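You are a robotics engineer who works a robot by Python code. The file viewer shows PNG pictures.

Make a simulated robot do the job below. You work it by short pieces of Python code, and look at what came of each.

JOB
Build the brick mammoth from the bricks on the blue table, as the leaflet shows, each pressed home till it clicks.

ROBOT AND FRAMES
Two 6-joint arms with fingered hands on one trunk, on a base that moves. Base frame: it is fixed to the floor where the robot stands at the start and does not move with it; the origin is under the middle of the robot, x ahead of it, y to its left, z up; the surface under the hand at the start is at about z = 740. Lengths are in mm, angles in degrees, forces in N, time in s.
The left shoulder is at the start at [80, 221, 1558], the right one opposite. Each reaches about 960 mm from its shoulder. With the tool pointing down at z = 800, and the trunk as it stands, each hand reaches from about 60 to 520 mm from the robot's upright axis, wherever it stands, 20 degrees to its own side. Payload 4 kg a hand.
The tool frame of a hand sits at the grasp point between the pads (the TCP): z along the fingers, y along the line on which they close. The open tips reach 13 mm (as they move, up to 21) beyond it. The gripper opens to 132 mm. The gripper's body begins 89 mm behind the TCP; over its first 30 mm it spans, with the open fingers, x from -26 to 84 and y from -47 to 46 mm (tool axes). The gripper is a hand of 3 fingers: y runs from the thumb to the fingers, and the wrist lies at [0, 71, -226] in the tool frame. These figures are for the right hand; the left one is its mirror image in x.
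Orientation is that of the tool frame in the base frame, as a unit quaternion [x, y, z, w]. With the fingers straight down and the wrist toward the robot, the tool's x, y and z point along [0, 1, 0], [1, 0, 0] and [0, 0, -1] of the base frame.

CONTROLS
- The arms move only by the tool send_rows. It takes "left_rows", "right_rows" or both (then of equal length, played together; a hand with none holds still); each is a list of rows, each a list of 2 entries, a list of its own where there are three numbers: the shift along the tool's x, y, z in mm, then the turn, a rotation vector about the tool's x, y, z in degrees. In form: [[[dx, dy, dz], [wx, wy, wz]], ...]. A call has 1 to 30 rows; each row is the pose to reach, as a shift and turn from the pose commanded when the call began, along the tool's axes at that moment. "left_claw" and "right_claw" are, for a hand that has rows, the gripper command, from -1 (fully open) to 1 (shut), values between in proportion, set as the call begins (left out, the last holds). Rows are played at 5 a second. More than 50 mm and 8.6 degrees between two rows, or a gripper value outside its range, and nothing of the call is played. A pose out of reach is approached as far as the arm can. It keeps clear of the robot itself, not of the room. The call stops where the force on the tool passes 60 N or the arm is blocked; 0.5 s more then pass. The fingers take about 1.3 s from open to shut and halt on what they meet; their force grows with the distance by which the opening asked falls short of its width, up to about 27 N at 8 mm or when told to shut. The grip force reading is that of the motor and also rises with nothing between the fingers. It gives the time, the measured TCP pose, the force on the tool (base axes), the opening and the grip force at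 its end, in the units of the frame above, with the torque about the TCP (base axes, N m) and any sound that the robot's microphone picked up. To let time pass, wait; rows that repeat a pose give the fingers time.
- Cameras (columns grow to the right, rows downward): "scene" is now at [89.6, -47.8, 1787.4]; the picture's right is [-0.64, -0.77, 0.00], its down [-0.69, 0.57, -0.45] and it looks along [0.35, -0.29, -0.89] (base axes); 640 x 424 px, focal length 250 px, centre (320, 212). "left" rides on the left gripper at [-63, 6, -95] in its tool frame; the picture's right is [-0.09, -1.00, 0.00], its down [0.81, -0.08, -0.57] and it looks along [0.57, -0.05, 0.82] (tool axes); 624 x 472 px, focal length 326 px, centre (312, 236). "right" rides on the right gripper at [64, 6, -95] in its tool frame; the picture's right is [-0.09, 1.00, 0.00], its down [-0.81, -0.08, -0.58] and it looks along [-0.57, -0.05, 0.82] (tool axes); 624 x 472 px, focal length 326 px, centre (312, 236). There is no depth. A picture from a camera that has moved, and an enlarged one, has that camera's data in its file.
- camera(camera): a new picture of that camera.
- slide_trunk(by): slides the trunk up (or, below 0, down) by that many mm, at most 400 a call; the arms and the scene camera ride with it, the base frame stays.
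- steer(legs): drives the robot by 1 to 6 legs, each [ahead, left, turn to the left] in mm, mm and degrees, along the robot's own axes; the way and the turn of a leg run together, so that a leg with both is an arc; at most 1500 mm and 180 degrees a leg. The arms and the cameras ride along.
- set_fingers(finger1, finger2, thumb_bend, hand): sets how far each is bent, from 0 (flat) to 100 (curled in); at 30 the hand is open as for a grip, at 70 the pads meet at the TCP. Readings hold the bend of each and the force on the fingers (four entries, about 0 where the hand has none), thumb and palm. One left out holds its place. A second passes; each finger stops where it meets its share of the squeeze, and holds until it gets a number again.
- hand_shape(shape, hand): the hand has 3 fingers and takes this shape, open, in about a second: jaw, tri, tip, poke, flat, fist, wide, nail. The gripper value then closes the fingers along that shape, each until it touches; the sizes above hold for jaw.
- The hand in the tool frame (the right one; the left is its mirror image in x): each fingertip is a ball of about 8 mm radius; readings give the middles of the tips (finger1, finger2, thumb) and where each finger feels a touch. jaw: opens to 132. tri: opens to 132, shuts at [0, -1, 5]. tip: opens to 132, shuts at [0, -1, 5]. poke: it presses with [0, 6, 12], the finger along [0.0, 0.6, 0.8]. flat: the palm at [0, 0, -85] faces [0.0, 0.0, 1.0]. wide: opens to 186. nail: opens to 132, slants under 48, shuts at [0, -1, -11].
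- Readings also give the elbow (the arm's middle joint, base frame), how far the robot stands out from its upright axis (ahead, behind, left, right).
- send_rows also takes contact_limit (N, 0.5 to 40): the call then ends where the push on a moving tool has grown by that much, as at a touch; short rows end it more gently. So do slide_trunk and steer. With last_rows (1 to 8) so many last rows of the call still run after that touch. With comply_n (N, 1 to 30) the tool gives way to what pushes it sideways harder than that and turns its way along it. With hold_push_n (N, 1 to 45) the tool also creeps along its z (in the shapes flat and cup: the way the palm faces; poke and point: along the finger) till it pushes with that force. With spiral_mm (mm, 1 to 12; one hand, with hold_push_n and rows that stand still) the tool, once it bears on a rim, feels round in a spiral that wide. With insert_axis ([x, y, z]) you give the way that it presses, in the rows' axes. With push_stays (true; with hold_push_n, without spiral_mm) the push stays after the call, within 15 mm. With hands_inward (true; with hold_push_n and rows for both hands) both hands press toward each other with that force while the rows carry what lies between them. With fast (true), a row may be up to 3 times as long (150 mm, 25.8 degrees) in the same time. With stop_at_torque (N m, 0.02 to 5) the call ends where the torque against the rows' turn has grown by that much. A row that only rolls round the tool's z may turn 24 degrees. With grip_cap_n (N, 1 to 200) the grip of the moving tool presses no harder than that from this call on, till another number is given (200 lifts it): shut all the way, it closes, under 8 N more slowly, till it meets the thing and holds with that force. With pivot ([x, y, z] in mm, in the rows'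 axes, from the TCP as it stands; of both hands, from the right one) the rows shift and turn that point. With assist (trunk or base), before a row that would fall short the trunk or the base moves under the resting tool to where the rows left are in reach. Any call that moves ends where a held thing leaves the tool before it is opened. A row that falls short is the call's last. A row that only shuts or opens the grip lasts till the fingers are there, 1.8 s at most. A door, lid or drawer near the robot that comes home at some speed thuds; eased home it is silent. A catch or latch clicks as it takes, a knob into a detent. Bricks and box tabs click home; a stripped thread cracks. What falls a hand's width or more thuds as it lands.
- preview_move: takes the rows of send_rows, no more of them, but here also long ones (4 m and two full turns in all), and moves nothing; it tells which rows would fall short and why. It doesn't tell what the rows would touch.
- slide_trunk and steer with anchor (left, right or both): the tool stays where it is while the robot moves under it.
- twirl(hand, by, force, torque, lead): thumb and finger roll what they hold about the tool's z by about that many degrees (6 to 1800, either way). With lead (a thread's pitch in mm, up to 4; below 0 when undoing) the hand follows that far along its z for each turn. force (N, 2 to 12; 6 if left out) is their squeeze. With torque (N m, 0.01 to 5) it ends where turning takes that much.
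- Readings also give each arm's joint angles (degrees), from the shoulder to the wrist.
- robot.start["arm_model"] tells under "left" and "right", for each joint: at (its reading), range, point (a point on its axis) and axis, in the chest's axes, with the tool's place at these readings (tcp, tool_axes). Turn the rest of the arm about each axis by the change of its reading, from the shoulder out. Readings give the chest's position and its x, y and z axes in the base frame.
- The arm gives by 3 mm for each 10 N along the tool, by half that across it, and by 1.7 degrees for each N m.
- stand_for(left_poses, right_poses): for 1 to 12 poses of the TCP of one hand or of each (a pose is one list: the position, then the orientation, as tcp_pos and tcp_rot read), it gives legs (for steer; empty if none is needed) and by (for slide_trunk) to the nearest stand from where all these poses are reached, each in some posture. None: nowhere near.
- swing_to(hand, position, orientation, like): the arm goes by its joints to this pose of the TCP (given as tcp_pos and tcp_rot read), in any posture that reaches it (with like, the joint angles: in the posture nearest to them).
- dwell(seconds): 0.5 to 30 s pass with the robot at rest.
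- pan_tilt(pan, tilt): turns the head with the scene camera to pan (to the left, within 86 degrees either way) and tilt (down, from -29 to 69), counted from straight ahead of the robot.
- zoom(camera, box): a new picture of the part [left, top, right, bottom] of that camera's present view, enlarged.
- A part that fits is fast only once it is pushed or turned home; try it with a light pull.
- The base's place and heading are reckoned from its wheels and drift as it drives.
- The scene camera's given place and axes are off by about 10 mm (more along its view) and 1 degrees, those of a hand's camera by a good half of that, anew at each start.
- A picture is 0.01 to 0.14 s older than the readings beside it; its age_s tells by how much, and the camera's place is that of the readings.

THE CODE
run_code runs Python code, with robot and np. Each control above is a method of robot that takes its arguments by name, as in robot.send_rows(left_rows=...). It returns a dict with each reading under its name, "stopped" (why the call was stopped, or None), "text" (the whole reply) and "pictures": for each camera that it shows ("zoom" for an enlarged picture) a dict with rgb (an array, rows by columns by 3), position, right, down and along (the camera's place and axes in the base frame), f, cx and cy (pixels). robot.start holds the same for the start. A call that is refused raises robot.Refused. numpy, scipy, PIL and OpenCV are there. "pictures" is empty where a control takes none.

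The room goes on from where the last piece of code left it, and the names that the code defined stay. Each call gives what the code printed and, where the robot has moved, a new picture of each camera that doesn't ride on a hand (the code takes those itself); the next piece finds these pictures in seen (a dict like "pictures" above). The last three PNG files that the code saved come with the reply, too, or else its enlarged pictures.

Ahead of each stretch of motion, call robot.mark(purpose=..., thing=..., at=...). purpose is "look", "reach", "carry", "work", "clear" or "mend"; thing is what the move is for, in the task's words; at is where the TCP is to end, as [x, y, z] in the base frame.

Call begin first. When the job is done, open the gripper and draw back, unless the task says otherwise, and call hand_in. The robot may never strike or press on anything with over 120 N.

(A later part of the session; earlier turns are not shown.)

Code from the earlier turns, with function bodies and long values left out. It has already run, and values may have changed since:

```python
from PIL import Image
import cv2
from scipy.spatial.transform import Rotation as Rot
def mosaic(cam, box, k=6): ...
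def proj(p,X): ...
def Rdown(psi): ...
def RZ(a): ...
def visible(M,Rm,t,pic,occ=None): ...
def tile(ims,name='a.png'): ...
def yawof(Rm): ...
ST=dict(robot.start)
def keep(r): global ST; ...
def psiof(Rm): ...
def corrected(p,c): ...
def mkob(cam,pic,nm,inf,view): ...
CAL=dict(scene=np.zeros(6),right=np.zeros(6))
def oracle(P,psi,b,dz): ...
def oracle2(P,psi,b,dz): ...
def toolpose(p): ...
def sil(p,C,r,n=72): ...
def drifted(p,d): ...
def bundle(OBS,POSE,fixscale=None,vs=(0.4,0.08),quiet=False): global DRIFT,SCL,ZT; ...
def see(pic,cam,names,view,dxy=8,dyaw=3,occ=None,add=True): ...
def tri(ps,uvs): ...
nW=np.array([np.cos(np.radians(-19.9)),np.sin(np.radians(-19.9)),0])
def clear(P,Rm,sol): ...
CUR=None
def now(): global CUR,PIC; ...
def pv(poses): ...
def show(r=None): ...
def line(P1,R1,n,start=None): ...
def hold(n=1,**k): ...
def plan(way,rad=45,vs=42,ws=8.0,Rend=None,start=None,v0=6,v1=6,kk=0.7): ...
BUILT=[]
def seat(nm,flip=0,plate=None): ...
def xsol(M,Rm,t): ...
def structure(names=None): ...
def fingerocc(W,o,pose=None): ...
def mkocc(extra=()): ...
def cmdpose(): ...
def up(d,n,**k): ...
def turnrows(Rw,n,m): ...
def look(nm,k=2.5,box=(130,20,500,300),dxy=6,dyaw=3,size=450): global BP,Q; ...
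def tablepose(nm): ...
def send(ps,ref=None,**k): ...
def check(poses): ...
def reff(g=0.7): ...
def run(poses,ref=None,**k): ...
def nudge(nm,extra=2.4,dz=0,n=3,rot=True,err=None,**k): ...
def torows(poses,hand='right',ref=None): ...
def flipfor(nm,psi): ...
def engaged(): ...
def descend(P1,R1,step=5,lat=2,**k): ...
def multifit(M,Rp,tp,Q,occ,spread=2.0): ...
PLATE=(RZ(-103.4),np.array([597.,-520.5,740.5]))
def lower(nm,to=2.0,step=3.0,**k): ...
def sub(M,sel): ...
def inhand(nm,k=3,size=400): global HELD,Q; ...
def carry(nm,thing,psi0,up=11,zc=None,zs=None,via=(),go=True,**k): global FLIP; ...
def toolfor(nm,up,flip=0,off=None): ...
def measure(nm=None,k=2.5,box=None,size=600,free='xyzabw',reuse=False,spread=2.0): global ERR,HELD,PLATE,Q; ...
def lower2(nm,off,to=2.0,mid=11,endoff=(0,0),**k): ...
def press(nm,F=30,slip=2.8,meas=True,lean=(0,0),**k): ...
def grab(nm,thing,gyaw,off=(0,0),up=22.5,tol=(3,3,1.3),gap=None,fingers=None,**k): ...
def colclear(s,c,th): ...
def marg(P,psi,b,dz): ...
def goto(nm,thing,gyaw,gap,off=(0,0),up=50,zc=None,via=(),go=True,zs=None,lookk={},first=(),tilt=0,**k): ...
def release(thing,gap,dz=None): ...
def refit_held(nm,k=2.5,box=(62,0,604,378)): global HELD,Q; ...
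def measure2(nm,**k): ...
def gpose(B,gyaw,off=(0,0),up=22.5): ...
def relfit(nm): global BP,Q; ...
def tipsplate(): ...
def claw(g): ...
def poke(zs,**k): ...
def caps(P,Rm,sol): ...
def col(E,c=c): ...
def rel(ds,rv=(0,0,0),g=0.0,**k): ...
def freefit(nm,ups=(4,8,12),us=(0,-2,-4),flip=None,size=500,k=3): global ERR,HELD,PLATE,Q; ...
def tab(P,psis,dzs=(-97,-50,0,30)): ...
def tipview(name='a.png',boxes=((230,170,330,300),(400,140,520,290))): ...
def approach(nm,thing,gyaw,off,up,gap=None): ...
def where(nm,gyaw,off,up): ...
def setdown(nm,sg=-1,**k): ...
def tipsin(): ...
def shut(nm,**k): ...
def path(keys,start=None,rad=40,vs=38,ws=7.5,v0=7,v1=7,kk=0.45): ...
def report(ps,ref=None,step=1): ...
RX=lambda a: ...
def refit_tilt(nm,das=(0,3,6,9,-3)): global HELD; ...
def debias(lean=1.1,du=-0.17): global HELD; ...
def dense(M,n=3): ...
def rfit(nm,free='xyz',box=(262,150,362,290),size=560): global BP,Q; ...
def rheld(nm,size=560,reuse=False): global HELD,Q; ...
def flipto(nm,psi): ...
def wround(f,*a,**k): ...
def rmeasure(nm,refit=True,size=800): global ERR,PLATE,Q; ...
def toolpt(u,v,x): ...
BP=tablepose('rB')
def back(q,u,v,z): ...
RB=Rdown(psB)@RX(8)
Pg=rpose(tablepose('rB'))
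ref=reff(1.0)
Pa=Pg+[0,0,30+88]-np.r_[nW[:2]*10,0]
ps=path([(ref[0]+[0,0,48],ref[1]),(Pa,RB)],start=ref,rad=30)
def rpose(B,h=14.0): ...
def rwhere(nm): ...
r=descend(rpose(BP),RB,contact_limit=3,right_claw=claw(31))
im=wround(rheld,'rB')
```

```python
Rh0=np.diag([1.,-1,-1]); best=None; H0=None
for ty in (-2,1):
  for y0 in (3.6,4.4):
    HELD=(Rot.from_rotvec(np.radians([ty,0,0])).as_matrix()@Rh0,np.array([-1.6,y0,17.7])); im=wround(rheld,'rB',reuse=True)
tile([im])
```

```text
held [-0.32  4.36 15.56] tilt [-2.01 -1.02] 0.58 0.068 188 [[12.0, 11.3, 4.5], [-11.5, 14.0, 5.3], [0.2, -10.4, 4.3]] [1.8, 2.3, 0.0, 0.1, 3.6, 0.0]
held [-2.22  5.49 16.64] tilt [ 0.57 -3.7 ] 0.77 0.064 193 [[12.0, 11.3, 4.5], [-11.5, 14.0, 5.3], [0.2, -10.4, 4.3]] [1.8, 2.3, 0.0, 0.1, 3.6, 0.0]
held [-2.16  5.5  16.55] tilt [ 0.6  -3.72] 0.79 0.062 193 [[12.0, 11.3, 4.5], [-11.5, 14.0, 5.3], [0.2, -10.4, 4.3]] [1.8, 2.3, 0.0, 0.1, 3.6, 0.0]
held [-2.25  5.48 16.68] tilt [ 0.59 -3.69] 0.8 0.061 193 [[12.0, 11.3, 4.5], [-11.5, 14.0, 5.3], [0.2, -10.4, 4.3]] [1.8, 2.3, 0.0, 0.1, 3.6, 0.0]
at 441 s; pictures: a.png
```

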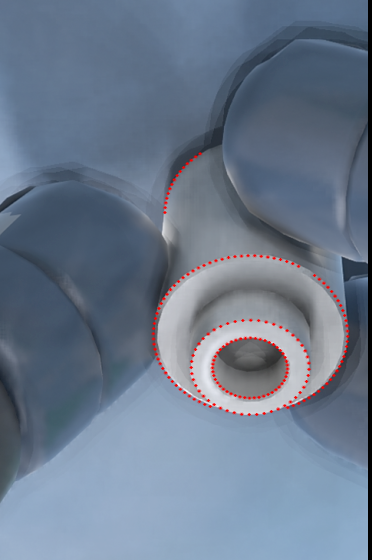

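```python
FLIP=flipto('rB',191); P1,R1_=toolfor('rB',13,FLIP); print(P1,psiof(R1_))
ref=reff(1.0); nw=np.r_[nW[:2],0]
keys=[(ref[0]+[0,0,30]-nw*5,ref[1]),(ref[0]+[0,0,112]-nw*25,ref[1]@RZ(-6)),(np.r_[P1[:2],882],R1_),(P1,R1_)]
ps=path(keys,start=ref,rad=25,v0=6,v1=5); report(ps,ref=ref,step=2)
tx=robot.preview_move(right_rows=torows(ps,ref=ref))['text']
if 'every row' in tx:
    robot.mark(purpose='carry',thing='second white round brick',at=list(P1)); r=send(ps,ref=ref); rmeasure('rB')
```

```text
[ 606.83 -595.74  853.09] -169.00000000034555
[ 657. -665.  764.] 162 (array([ 63.,  24.,  41.,  48., -30., 115.]), array([84., -8.]), 346)
[ 652. -663.  794.] 162 (array([ 63.,  19.,  54.,  39., -36., 125.]), array([70., -2.]), 319)
[ 636. -656.  858.] 167 (array([ 64.,  13.,  74.,  35., -51., 129.]), array([53., 15.]), 284)
[ 618. -621.  877.] -178 (array([ 65.,  10.,  82.,  38., -64., 119.]), array([79., 45.]), 265)
[ 608. -598.  869.] -169 (array([ 64.,   8.,  82.,  39., -70., 112.]), array([101.,  65.]), 257)
[ 607. -596.  853.] -169 (array([ 64.,   8.,  80.,  40., -68., 110.]), array([103.,  67.]), 257)
every row is in reach
right fingertips at the last pose, as now bent (base frame): [[598.0, -611.0, 847.0], [590.0, -588.0, 847.0], [617.0, -595.0, 850.0]]
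t 443.6 psi -169.0 F [0.4, 0.2, -0.8] Tq [0.0, -0.02, -0.03] gap 6.6 grip 3.9 q [65, 8, 0, 81, 41, -69, 110] chz 1485.9 stop None 
   at [ 605.43 -596.66  853.18] miss [-1.4  -0.91  0.09] [ 0.16 -0.65  0.13] e0 [-0.7 -0.8  0.4]
held [-1.92  5.11 16.78] tilt [ 0.14 -2.38] 0.8 0.064 188 [[12.0, 11.3, 4.5], [-11.5, 14.0, 5.3], [0.2, -10.4, 4.3]] [1.9, 2.3, 0.0, 0.1, 3.6, 0.0]
plate [ 597.12 -518.02  740.06] d [0.79 1.04 0.3 ] yaw -104.33 tilt [-0.03  0.07] 0.56 2045
>>> round vs seat [ 2.33 -0.65 12.7 ] lean [ 0.37 -1.74] tips [[89.8, 22.9, 107.8], [69.7, 10.4, 106.6], [69.9, 37.4, 109.5]]
at 444 s; pictures: scene, a.png
```

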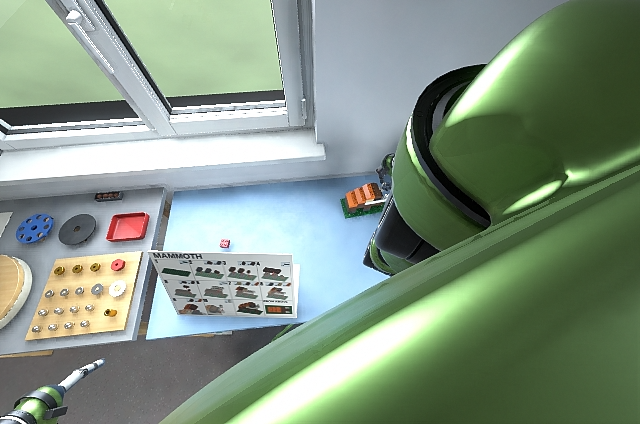

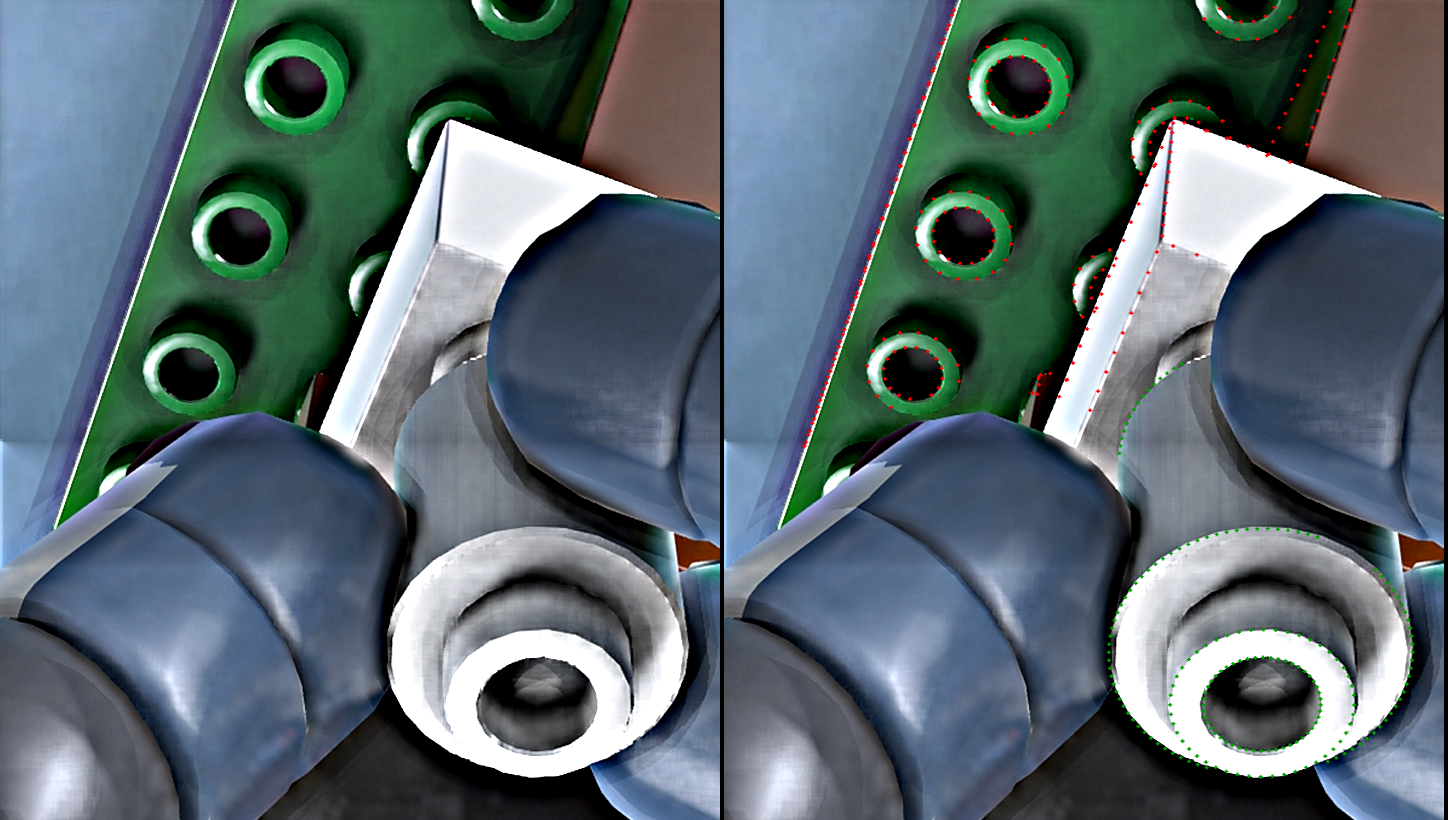

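```python
FLIP=flipto('rB',191); ob=(-0.35,-0.15)
r=run([toolfor('rB',z,FLIP,ob) for z in (10,7.5,5.8,4.4,3.0)],contact_limit=1.5); rmeasure('rB')
```

```text
t 445.6 psi -169.1 F [0.6, 1.2, 1.6] Tq [-0.04, 0.01, 0.03] gap 6.7 grip 4.7 q [64, 9, 0, 79, 39, -68, 111] chz 1485.9 stop stopped in row 5 (right hand): the force on the tool changed by as much as was asked; the commanded pose now lies on the row's line, as far along as the tool got ["stopped in row 5 (right hand): the force on the tool changed by as much as was asked; the commanded pose now lies on the row's line, as far along as the tool got"]
   at [ 606.45 -596.33  843.71] miss [-0.67 -2.11  0.37] [-0.17  0.27  0.01] e0 [-0.7  0.1  0.1]
held [-1.32  4.97 16.11] tilt [ 0.18 -3.26] 0.82 0.058 179 [[11.8, 10.0, 4.2], [-11.5, 14.0, 5.3], [0.2, -10.4, 4.3]] [1.9, 2.8, 0.1, 0.0, 3.9, 0.1]
plate [ 595.87 -518.66  739.83] d [-1.25 -0.63 -0.23] yaw -104.33 tilt [0.1  0.05] 0.55 1952
>>> round vs seat [1.51 0.87 4.33] lean [-0.56  0.89] tips [[87.7, 25.5, 99.3], [68.3, 12.0, 97.9], [68.5, 39.0, 99.9]]
at 446 s; pictures: scene, a.png
```

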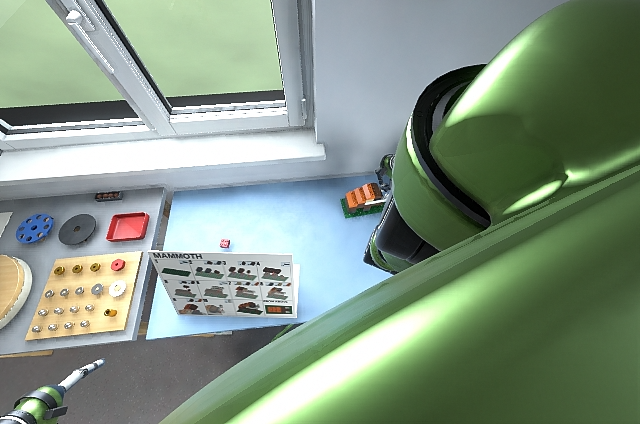

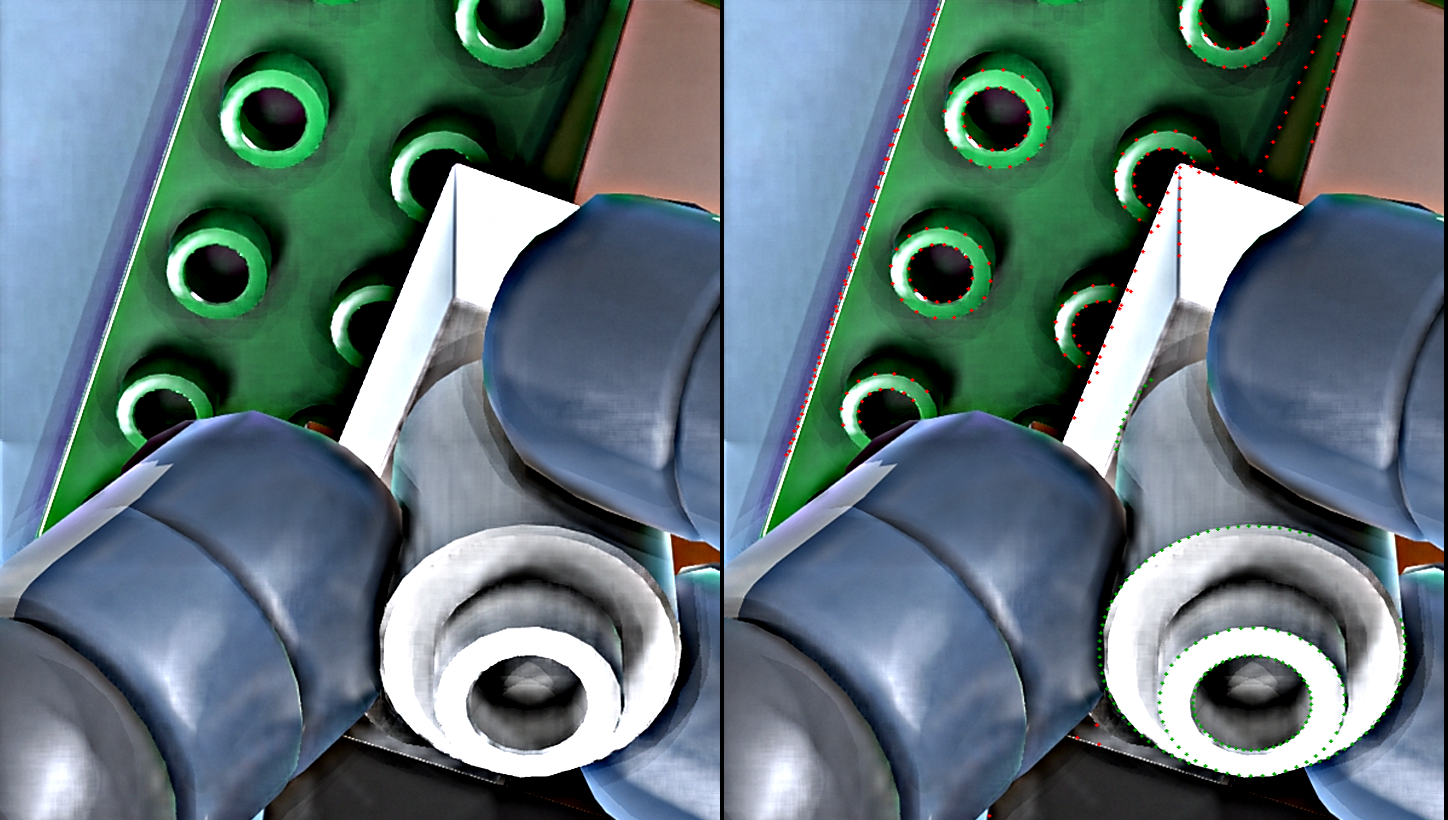

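```python
robot.mark(purpose='work',thing='second white round brick',at=list(toolfor('rB',0,FLIP)[0]))
r=rel([(-0.6,-0.3,0),(-1.2,-0.6,0),(-1.7,-0.85,-0.2)]); rmeasure('rB')
```

```text
e [ 2.    0.39 -0.43]
t 446.3 psi -169.1 F [0.4, -0.3, 0.3] Tq [0.0, 0.0, 0.01] gap 6.7 grip 3.7 q [64, 8, 0, 79, 39, -68, 111] chz 1485.9 stop None 
held [-2.2   4.97 16.81] tilt [ 0.95 -3.26] 0.84 0.069 176 [[11.8, 10.0, 4.2], [-11.5, 14.0, 5.3], [0.2, -10.4, 4.3]] [1.8, 2.8, 0.1, 0.0, 3.9, 0.0]
plate [ 597.23 -517.95  740.  ] d [1.36 0.71 0.17] yaw -104.48 tilt [0.1  0.21] 0.57 1976
>>> round vs seat [-0.87 -0.77  3.71] lean [0.18 1.22] tips [[86.1, 24.2, 99.4], [66.7, 10.7, 98.0], [66.9, 37.7, 100.0]]
at 446 s; pictures: scene, a.png
```

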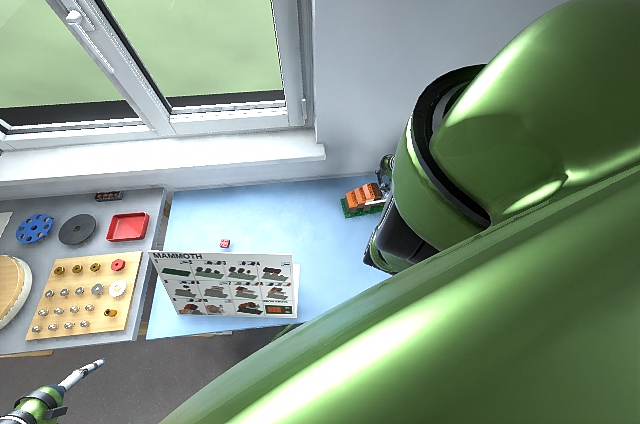

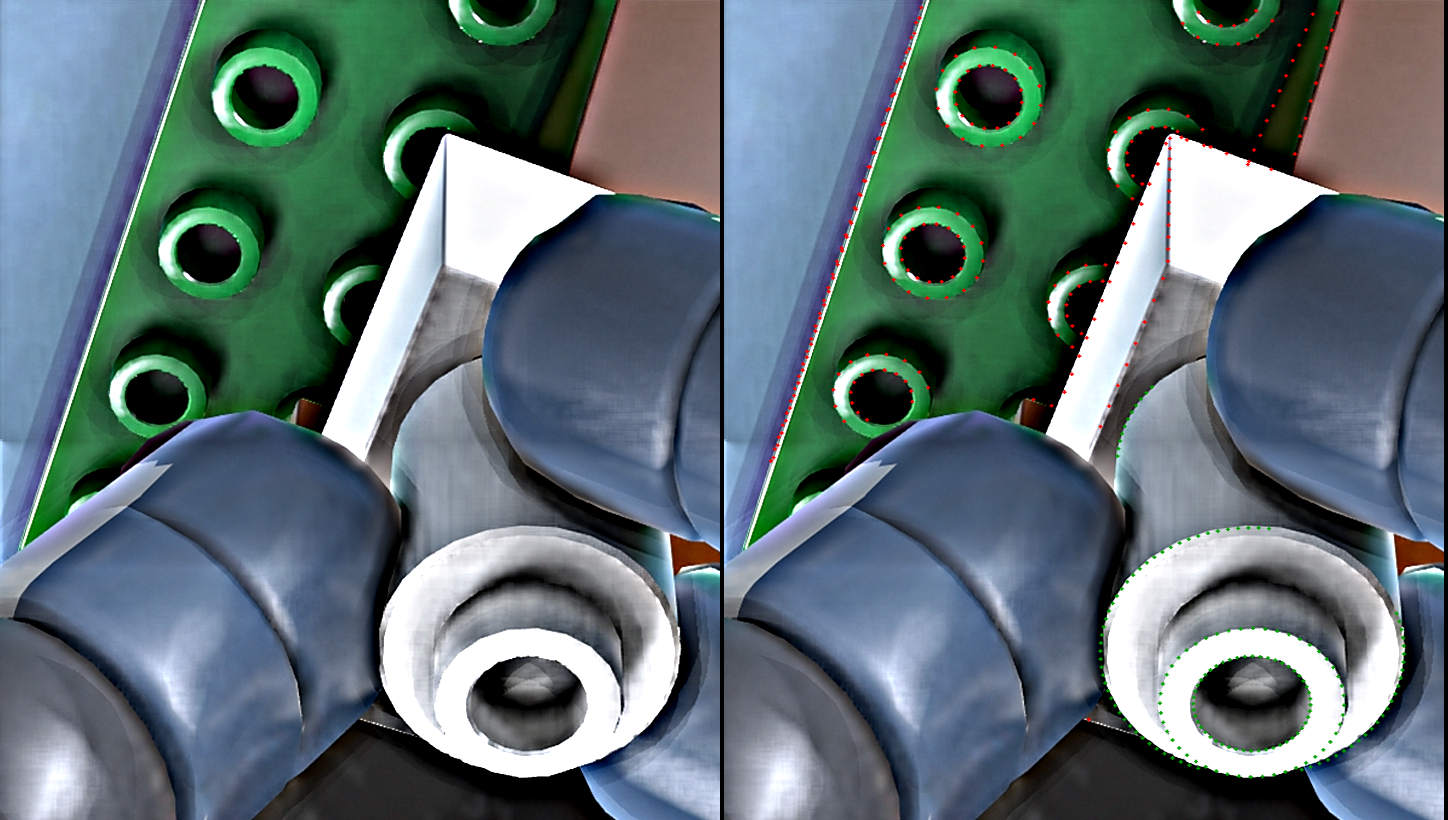

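```python
r=rel([(0.25,0.45,-0.3),(0.4,0.7,-0.9),(0.4,0.7,-1.6)]); rmeasure('rB')
```

```text
e [ 1.51  0.87 -0.54]
t 447.4 psi -169.1 F [-0.3, 0.5, -0.2] Tq [0.01, 0.0, 0.03] gap 6.7 grip 3.8 q [64, 9, 0, 79, 39, -68, 111] chz 1486.6 stop None 
held [-1.13  4.84 15.86] tilt [-0.33 -3.17] 0.82 0.057 180 [[11.8, 10.0, 4.2], [-11.5, 14.0, 5.3], [0.2, -10.4, 4.3]] [1.9, 2.8, 0.1, 0.0, 4.0, 0.0]
plate [ 598.21 -518.29  740.51] d [ 0.98 -0.35  0.51] yaw -104.42 tilt [0.   0.12] 0.57 1971
>>> round vs seat [-0.08  0.75  4.44] lean [-0.97  0.56] tips [[85.9, 25.2, 99.1], [66.6, 11.6, 97.8], [66.7, 38.6, 99.8]]
at 447 s; pictures: scene, a.png
```

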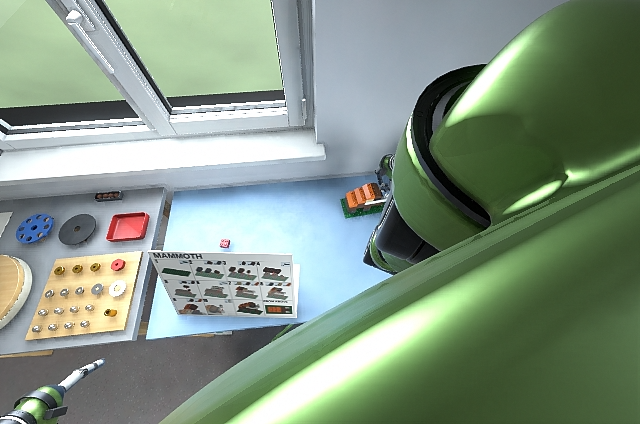

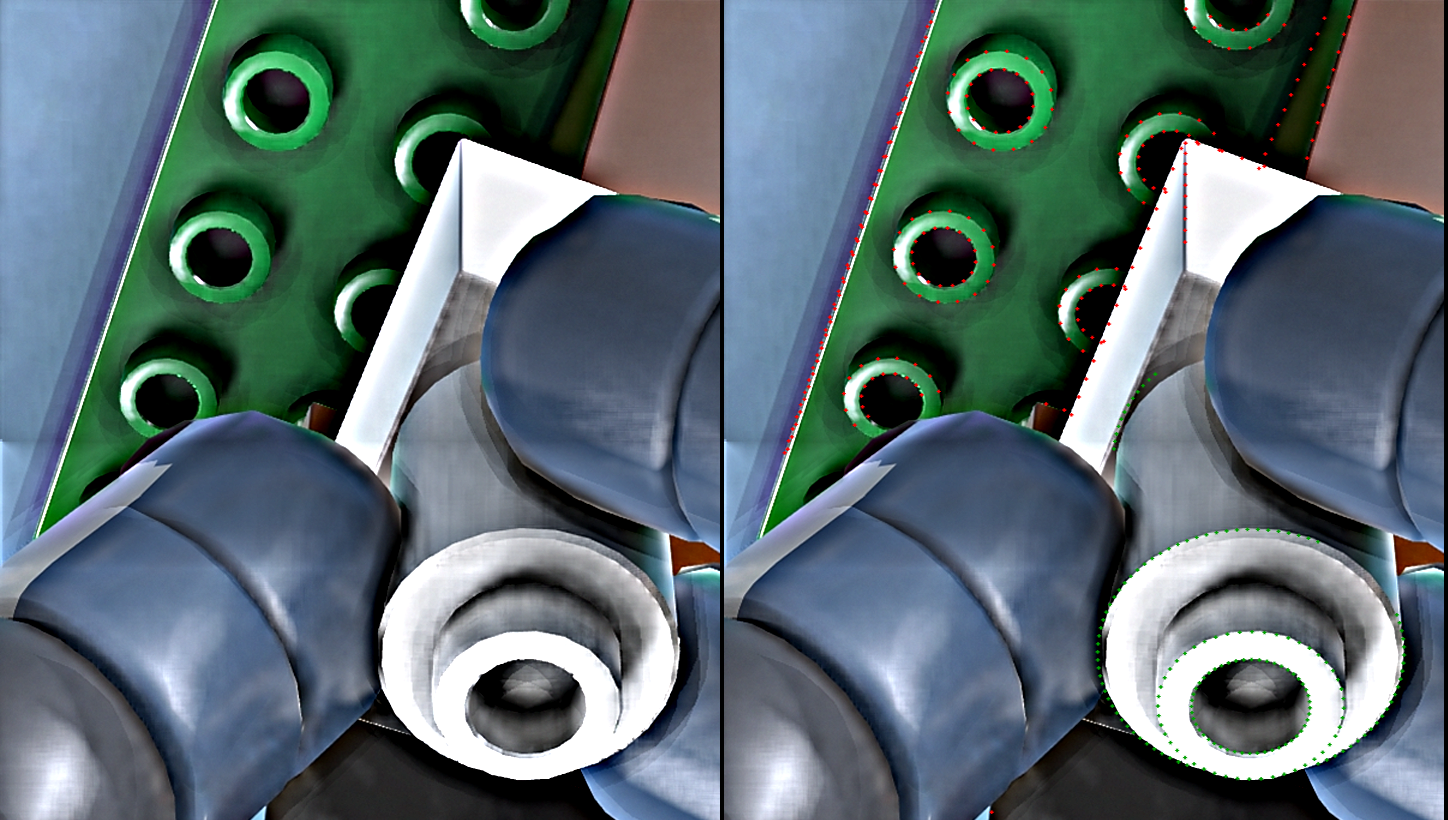

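```python
r=rel([(0.3,-0.15,-0.7),(0.45,-0.2,-1.4),(0.45,-0.2,-2.0)])
HELD=(Rot.from_rotvec(np.radians([-3,0,0])).as_matrix()@Rh0,np.array([-2.0,4.97,16.7])); rmeasure('rB')
```

```text
e [0.64 0.66 1.44]
t 448.2 psi -169.1 F [0.4, -0.8, 2.7] Tq [-0.01, 0.01, -0.02] gap 6.7 grip 4.2 q [64, 9, 0, 78, 39, -68, 111] chz 1486.6 stop None 
held [-0.35  4.96 15.29] tilt [-2.55 -3.85] 0.84 0.06 180 [[11.8, 10.0, 4.2], [-11.5, 14.0, 5.3], [0.2, -10.4, 4.3]] [2.5, 2.6, 0.0, 0.1, 4.1, 0.0]
plate [ 597.17 -518.13  740.13] d [-1.03  0.16 -0.38] yaw -104.34 tilt [0.11 0.13] 0.56 1936
>>> round vs seat [0.92 0.56 3.49] lean [-3.32  0.19] tips [[86.2, 24.8, 97.7], [66.8, 11.3, 96.2], [67.0, 38.3, 98.3]]
at 448 s; pictures: scene, a.png
```

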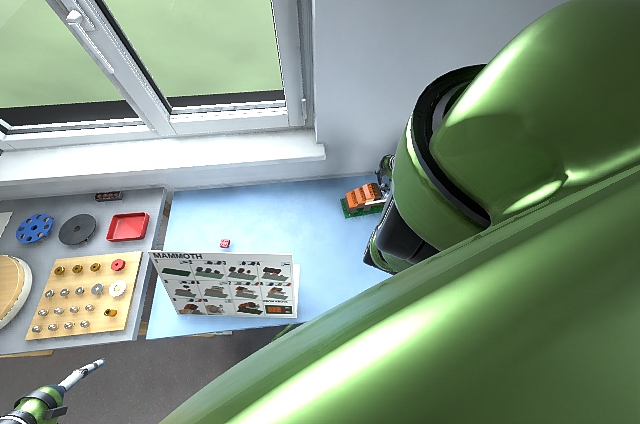

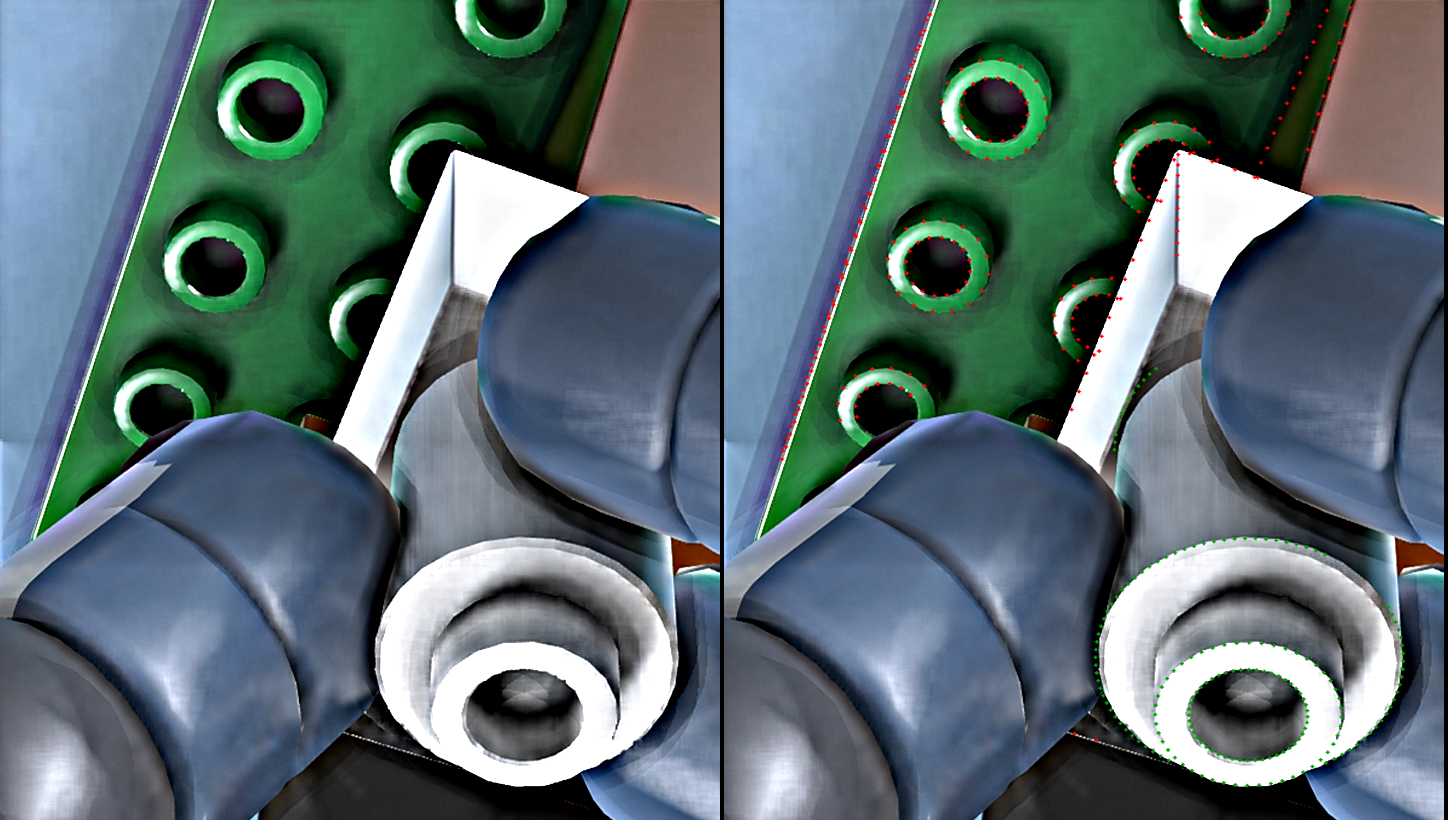

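```python
Q=corrected(mosaic('right',[305,180,345,230],k=6),CAL['right']); s=3.2
g=cv2.resize(Q['rgb'],None,fx=s,fy=s,interpolation=cv2.INTER_CUBIC).astype(np.float32); im=np.clip((g-60)*1.9,0,255).astype(np.uint8); im2=im.copy()
Rs,ts=seat('rB'); a=np.radians(np.arange(0,360,4))
for z,col_ in ((3.4+0.4,(255,0,0)),):
    W=ts+np.c_[7.73*np.cos(a),7.73*np.sin(a),np.full(len(a),z)]@Rs.T
    for p_ in proj(Q,W)*s-.5: cv2.circle(im2,(int(p_[0]*16),int(p_[1]*16)),28,col_,-1,cv2.LINE_AA,4)
tile([im,im2]); print(Q['f']*s/np.linalg.norm(ts-Q['position']),'px/mm')
```

```text
45.10611588813635 px/mm
at 448 s; pictures: a.png
```

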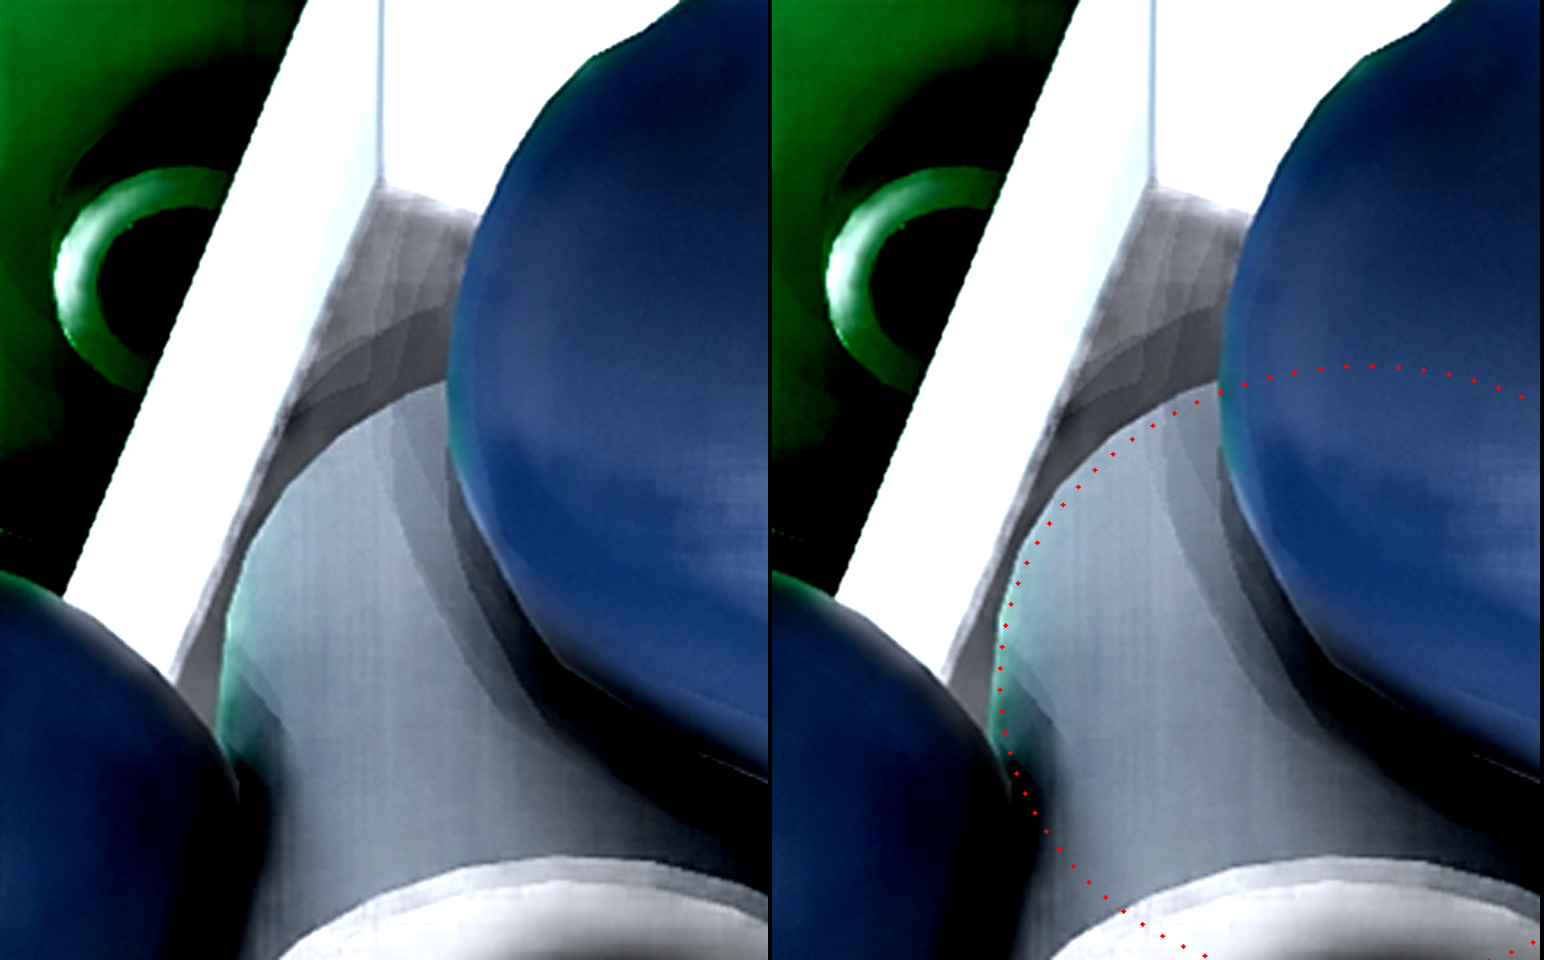

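```python
zs=[1.4,2.8,4.2,5.6,7.0,7.0,5.5,4.0]
r=rel([(min(0.4,0.1*z),0,-z) for z in zs],right_claw=1,grip_cap_n=7); rmeasure('rB')
```

```text
e [0.58 0.17 1.71]
t 450.1 psi -169.1 F [-0.1, -0.8, 5.1] Tq [0.04, 0.01, -0.03] gap 7.2 grip 6.6 q [64, 9, 0, 78, 39, -67, 110] chz 1485.7 stop None ['heard: click']
held [-1.37  5.19 15.03] tilt [-0.14 -2.45] 0.87 0.057 177 [[12.3, 9.2, 4.8], [-12.2, 13.6, 5.0], [0.2, -10.3, 2.8]] [4.2, 5.7, 0.0, 0.0, 7.5, 0.0]
plate [ 597.32 -517.71  740.44] d [0.14 0.42 0.31] yaw -104.40 tilt [0.1  0.01] 0.55 1820
>>> round vs seat [ 0.34  0.19 -0.19] lean [-0.56 -0.06] tips [[86.5, 26.0, 93.2], [66.2, 11.6, 92.6], [67.3, 38.4, 95.8]]
at 450 s; pictures: scene, a.png
```

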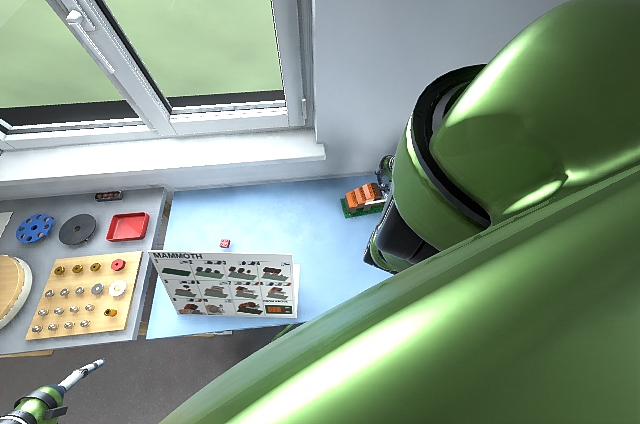

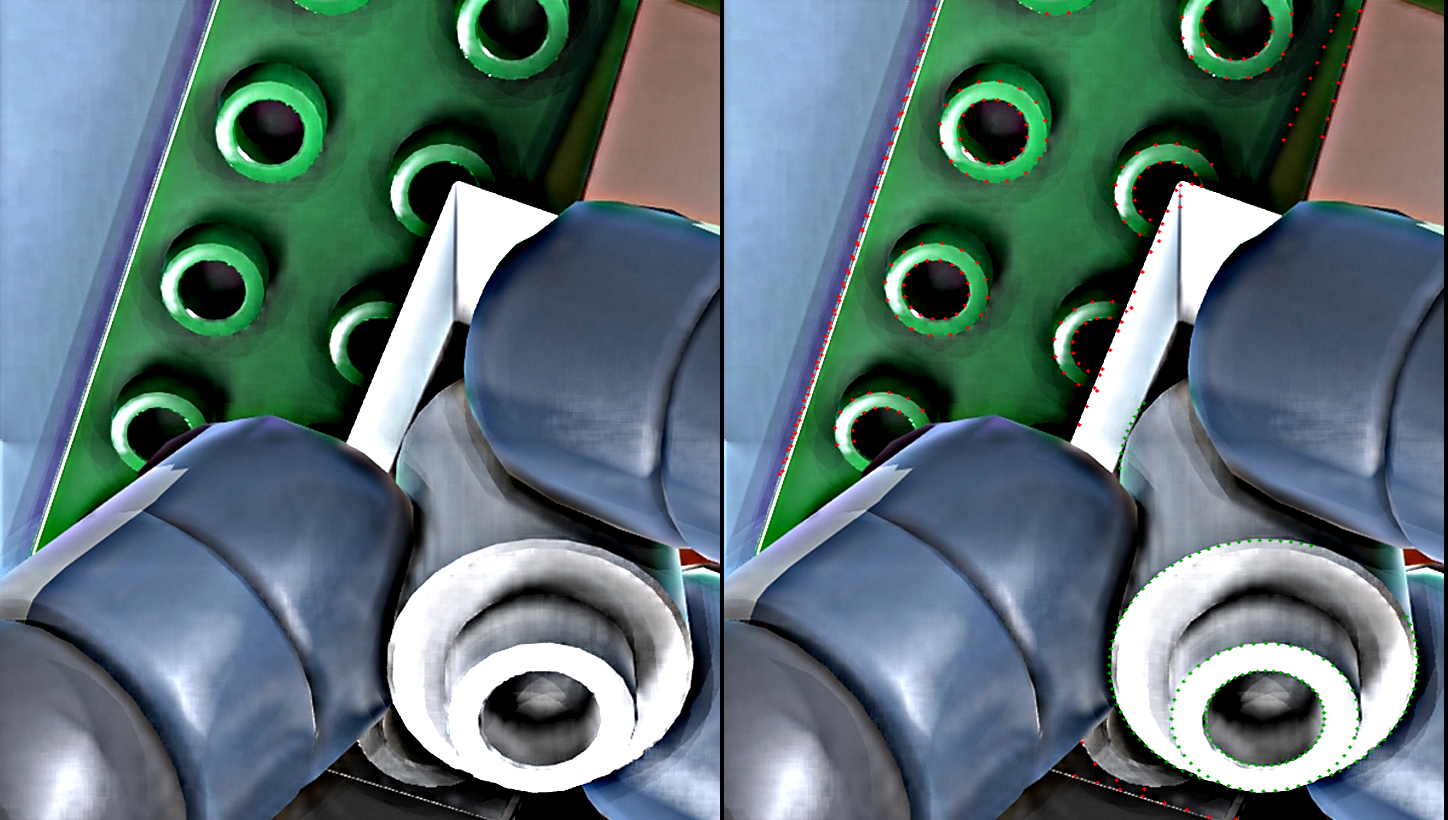

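```python
BUILT.append('rB')
robot.mark(purpose='clear',thing='second white round brick',at=[480,-570,925])
r=rel([(0,0,1.4)],right_claw=claw(20),grip_cap_n=200); print(ST['right_finger forces'],tipsplate())
ref=reff(1.0)
keys=[(ref[0]+[0,0,62],ref[1]),(np.array([555,-585,915.]),Rdown(186))]
ps=path(keys,start=ref,rad=25,v1=25); report(ps,ref=ref)
ps2=line(np.array([480,-570,925.]),Rdown(180),3,start=ps[-1]); report(ps+ps2,ref=ref,step=3)
```

```text
e [0.83 0.51 1.95]
t 451.0 psi -169.1 F [0.0, 0.0, 1.2] Tq [0.01, 0.03, 0.0] gap 17.6 grip 0.1 q [64, 9, 0, 78, 39, -67, 110] chz 1486.4 stop None 
[0.1, 0.9, 0.0, 0.0, 0.0, 0.0] [[88.6, 21.5, 91.9], [68.5, 8.2, 91.3], [63.9, 43.7, 93.4]]
[ 607. -594.  849.] -169 (array([ 63.,   9.,  78.,  39., -68., 111.]), array([106.,  66.]), 262)
[ 607. -594.  862.] -169 (array([ 63.,   9.,  81.,  38., -70., 113.]), array([105.,  66.]), 260)
[ 606. -594.  884.] -169 (array([ 64.,   9.,  85.,  37., -73., 115.]), array([105.,  67.]), 258)
[ 585. -590.  907.] -171 (array([ 65.,   6.,  92.,  36., -77., 119.]), array([107.,  87.]), 241)
[ 555. -585.  915.] -174 (array([ 67.,   2.,  98.,  34., -79., 121.]), array([115., 116.]), 220)
every row is in reach
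right fingertips at the last pose, as now bent (base frame): [[541.0, -598.0, 908.0], [536.0, -575.0, 908.0], [571.0, -583.0, 910.0]]
[ 607. -594.  849.] -169 (array([ 63.,   9.,  78.,  39., -68., 111.]), array([106.,  66.]), 262)
[ 585. -590.  907.] -171 (array([ 65.,   6.,  92.,  36., -77., 119.]), array([107.,  87.]), 241)
[ 505. -575.  922.] -178 (array([ 72.,  -4., 106.,  34., -81., 122.]), array([140., 165.]), 184)
every row is in reach
right fingertips at the last pose, as now bent (base frame): [[465.0, -582.0, 918.0], [462.0, -558.0, 918.0], [496.0, -570.0, 919.0]]
at 451 s; pictures: scene
```

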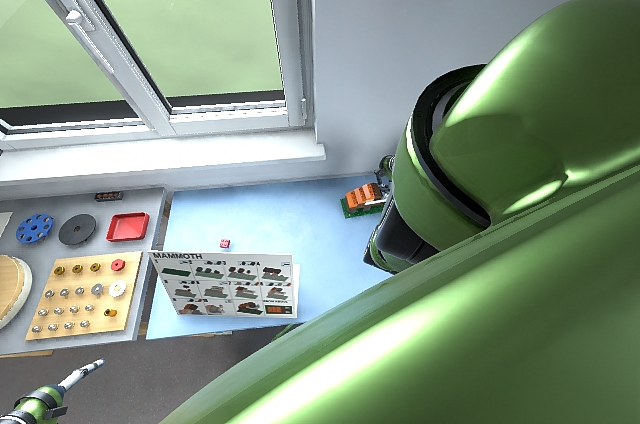

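```python
keys=[(ref[0]+[0,0,66],ref[1]),(np.array([470,-572,925.]),Rdown(182))]
ps=path(keys,start=ref,rad=25,v1=10); n=4; print([p.round().tolist() for p,r in ps])
r=keep(robot.send_rows(right_rows=torows(ps[:n],ref=ref),right_claw=claw(28)))
if not r['stopped']: r=run(ps[n:],ref=ps[n-1],right_claw=claw(135))
Q=corrected(mosaic('right',[0,0,624,472],k=2),CAL['right']); tile([Q['rgb']])
```

```text
[[607.0, -594.0, 848.0], [607.0, -594.0, 861.0], [607.0, -594.0, 880.0], [595.0, -592.0, 905.0], [561.0, -586.0, 912.0], [526.0, -581.0, 917.0], [499.0, -577.0, 921.0], [482.0, -574.0, 923.0], [470.0, -572.0, 925.0]]
t 453.9 psi -178.1 F [0.7, -0.4, -0.2] Tq [-0.01, 0.0, -0.01] gap 133.4 grip 0.1 q [77, -7, 0, 110, 36, -85, 118] chz 1485.8 stop None 
   at [ 469.25 -573.52  925.09] miss [-0.75 -1.52  0.09] [ 0.25 -0.13 -0.06] e0 [ 1.2 -0.3 -1.8]
at 454 s; pictures: scene, a.png
```

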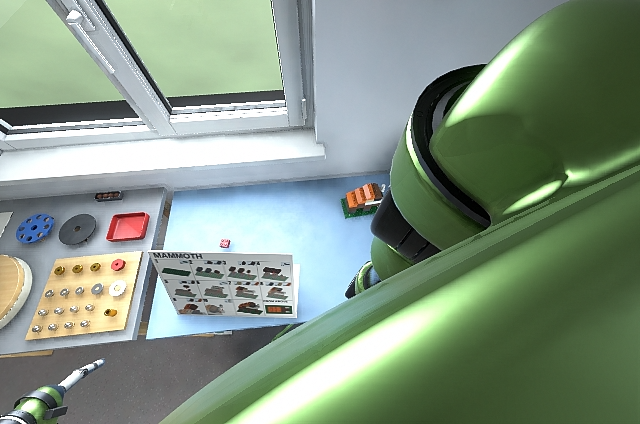

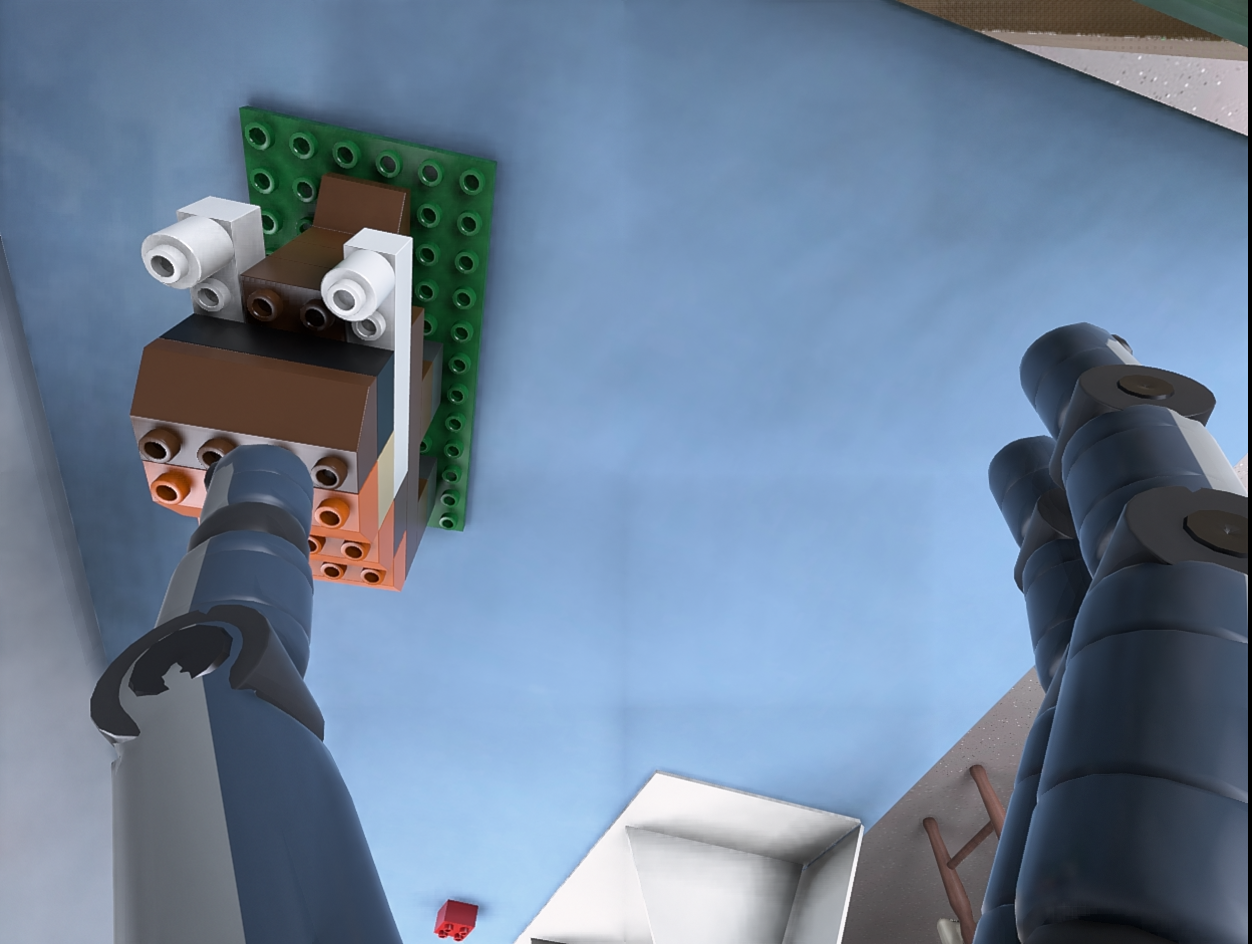

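```python
ps=path([(np.array([385,-560,950.]),Rdown(182))],v0=12,v1=10); report(ps,step=2)
robot.mark(purpose='clear',thing='brick mammoth',at=[385,-560,950]); r=run(ps,ref=CUR)
c0=proj(corrected(PIC,CAL['right']),np.array([PLATE[1]+PLATE[0]@[u,v,z] for u in (-96,96) for v in (-48,48) for z in (0,126)])); l,t=np.maximum(c0.min(0)-10,0).astype(int); r_,b=np.minimum(c0.max(0)+10,[624,472]).astype(int); print(l,t,r_,b)
Q=corrected(mosaic('right',[int(l),int(t),int(r_),int(b)],k=5),CAL['right']); M=structure(); occ=mkocc()
Rp,tp,inf=multifit(M,*PLATE,Q,occ,2.0); print(tp.round(1),yawof(Rp).round(1),inf['inl'])
im=(255*(Q['rgb']/255.)**0.75).astype(np.uint8); im2=im.copy(); v=visible(M,Rp,tp,Q,occ)
for p_ in proj(Q,M['P'][v]@Rp.T+tp)-.5: cv2.circle(im2,(int(p_[0]*16),int(p_[1]*16)),14,(255,0,0),-1,cv2.LINE_AA,4)
tile([im,im2])
m=mosaic('scene',[325,165,405,230],k=6); tile([cv2.resize(m['rgb'],None,fx=1.6,fy=1.6,interpolation=cv2.INTER_CUBIC)],'b.png')
```

```text
[ 456. -571.  929.] -178 (array([ 79.,  -8., 111.,  36., -86., 117.]), array([168., 212.]), 165)
[ 412. -564.  942.] -178 (array([ 86., -11., 116.,  38., -91., 113.]), array([177., 255.]), 155)
[ 385. -560.  950.] -178 (array([ 90., -12., 119.,  39., -95., 110.]), array([174., 283.]), 154)
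every row is in reach
right fingertips at the last pose, as now bent (base frame): [[310.0, -572.0, 944.0], [310.0, -548.0, 943.0], [463.0, -555.0, 944.0]]
t 455.5 psi -177.9 F [0.2, -0.3, 0.5] Tq [0.0, 0.01, -0.01] gap 133.5 grip 0.1 q [91, -13, 0, 120, 39, -96, 109] chz 1485.8 stop None 
   at [ 384.13 -559.83  948.5 ] miss [-0.87  0.17 -1.5 ] [-0.36  0.03 -0.  ] e0 [ 1.2 -0.3 -1.8]
0 32 171 344
[ 594.4 -520.6  739.3] -105.3 0.51
at 456 s; pictures: scene, a.png, b.png
```

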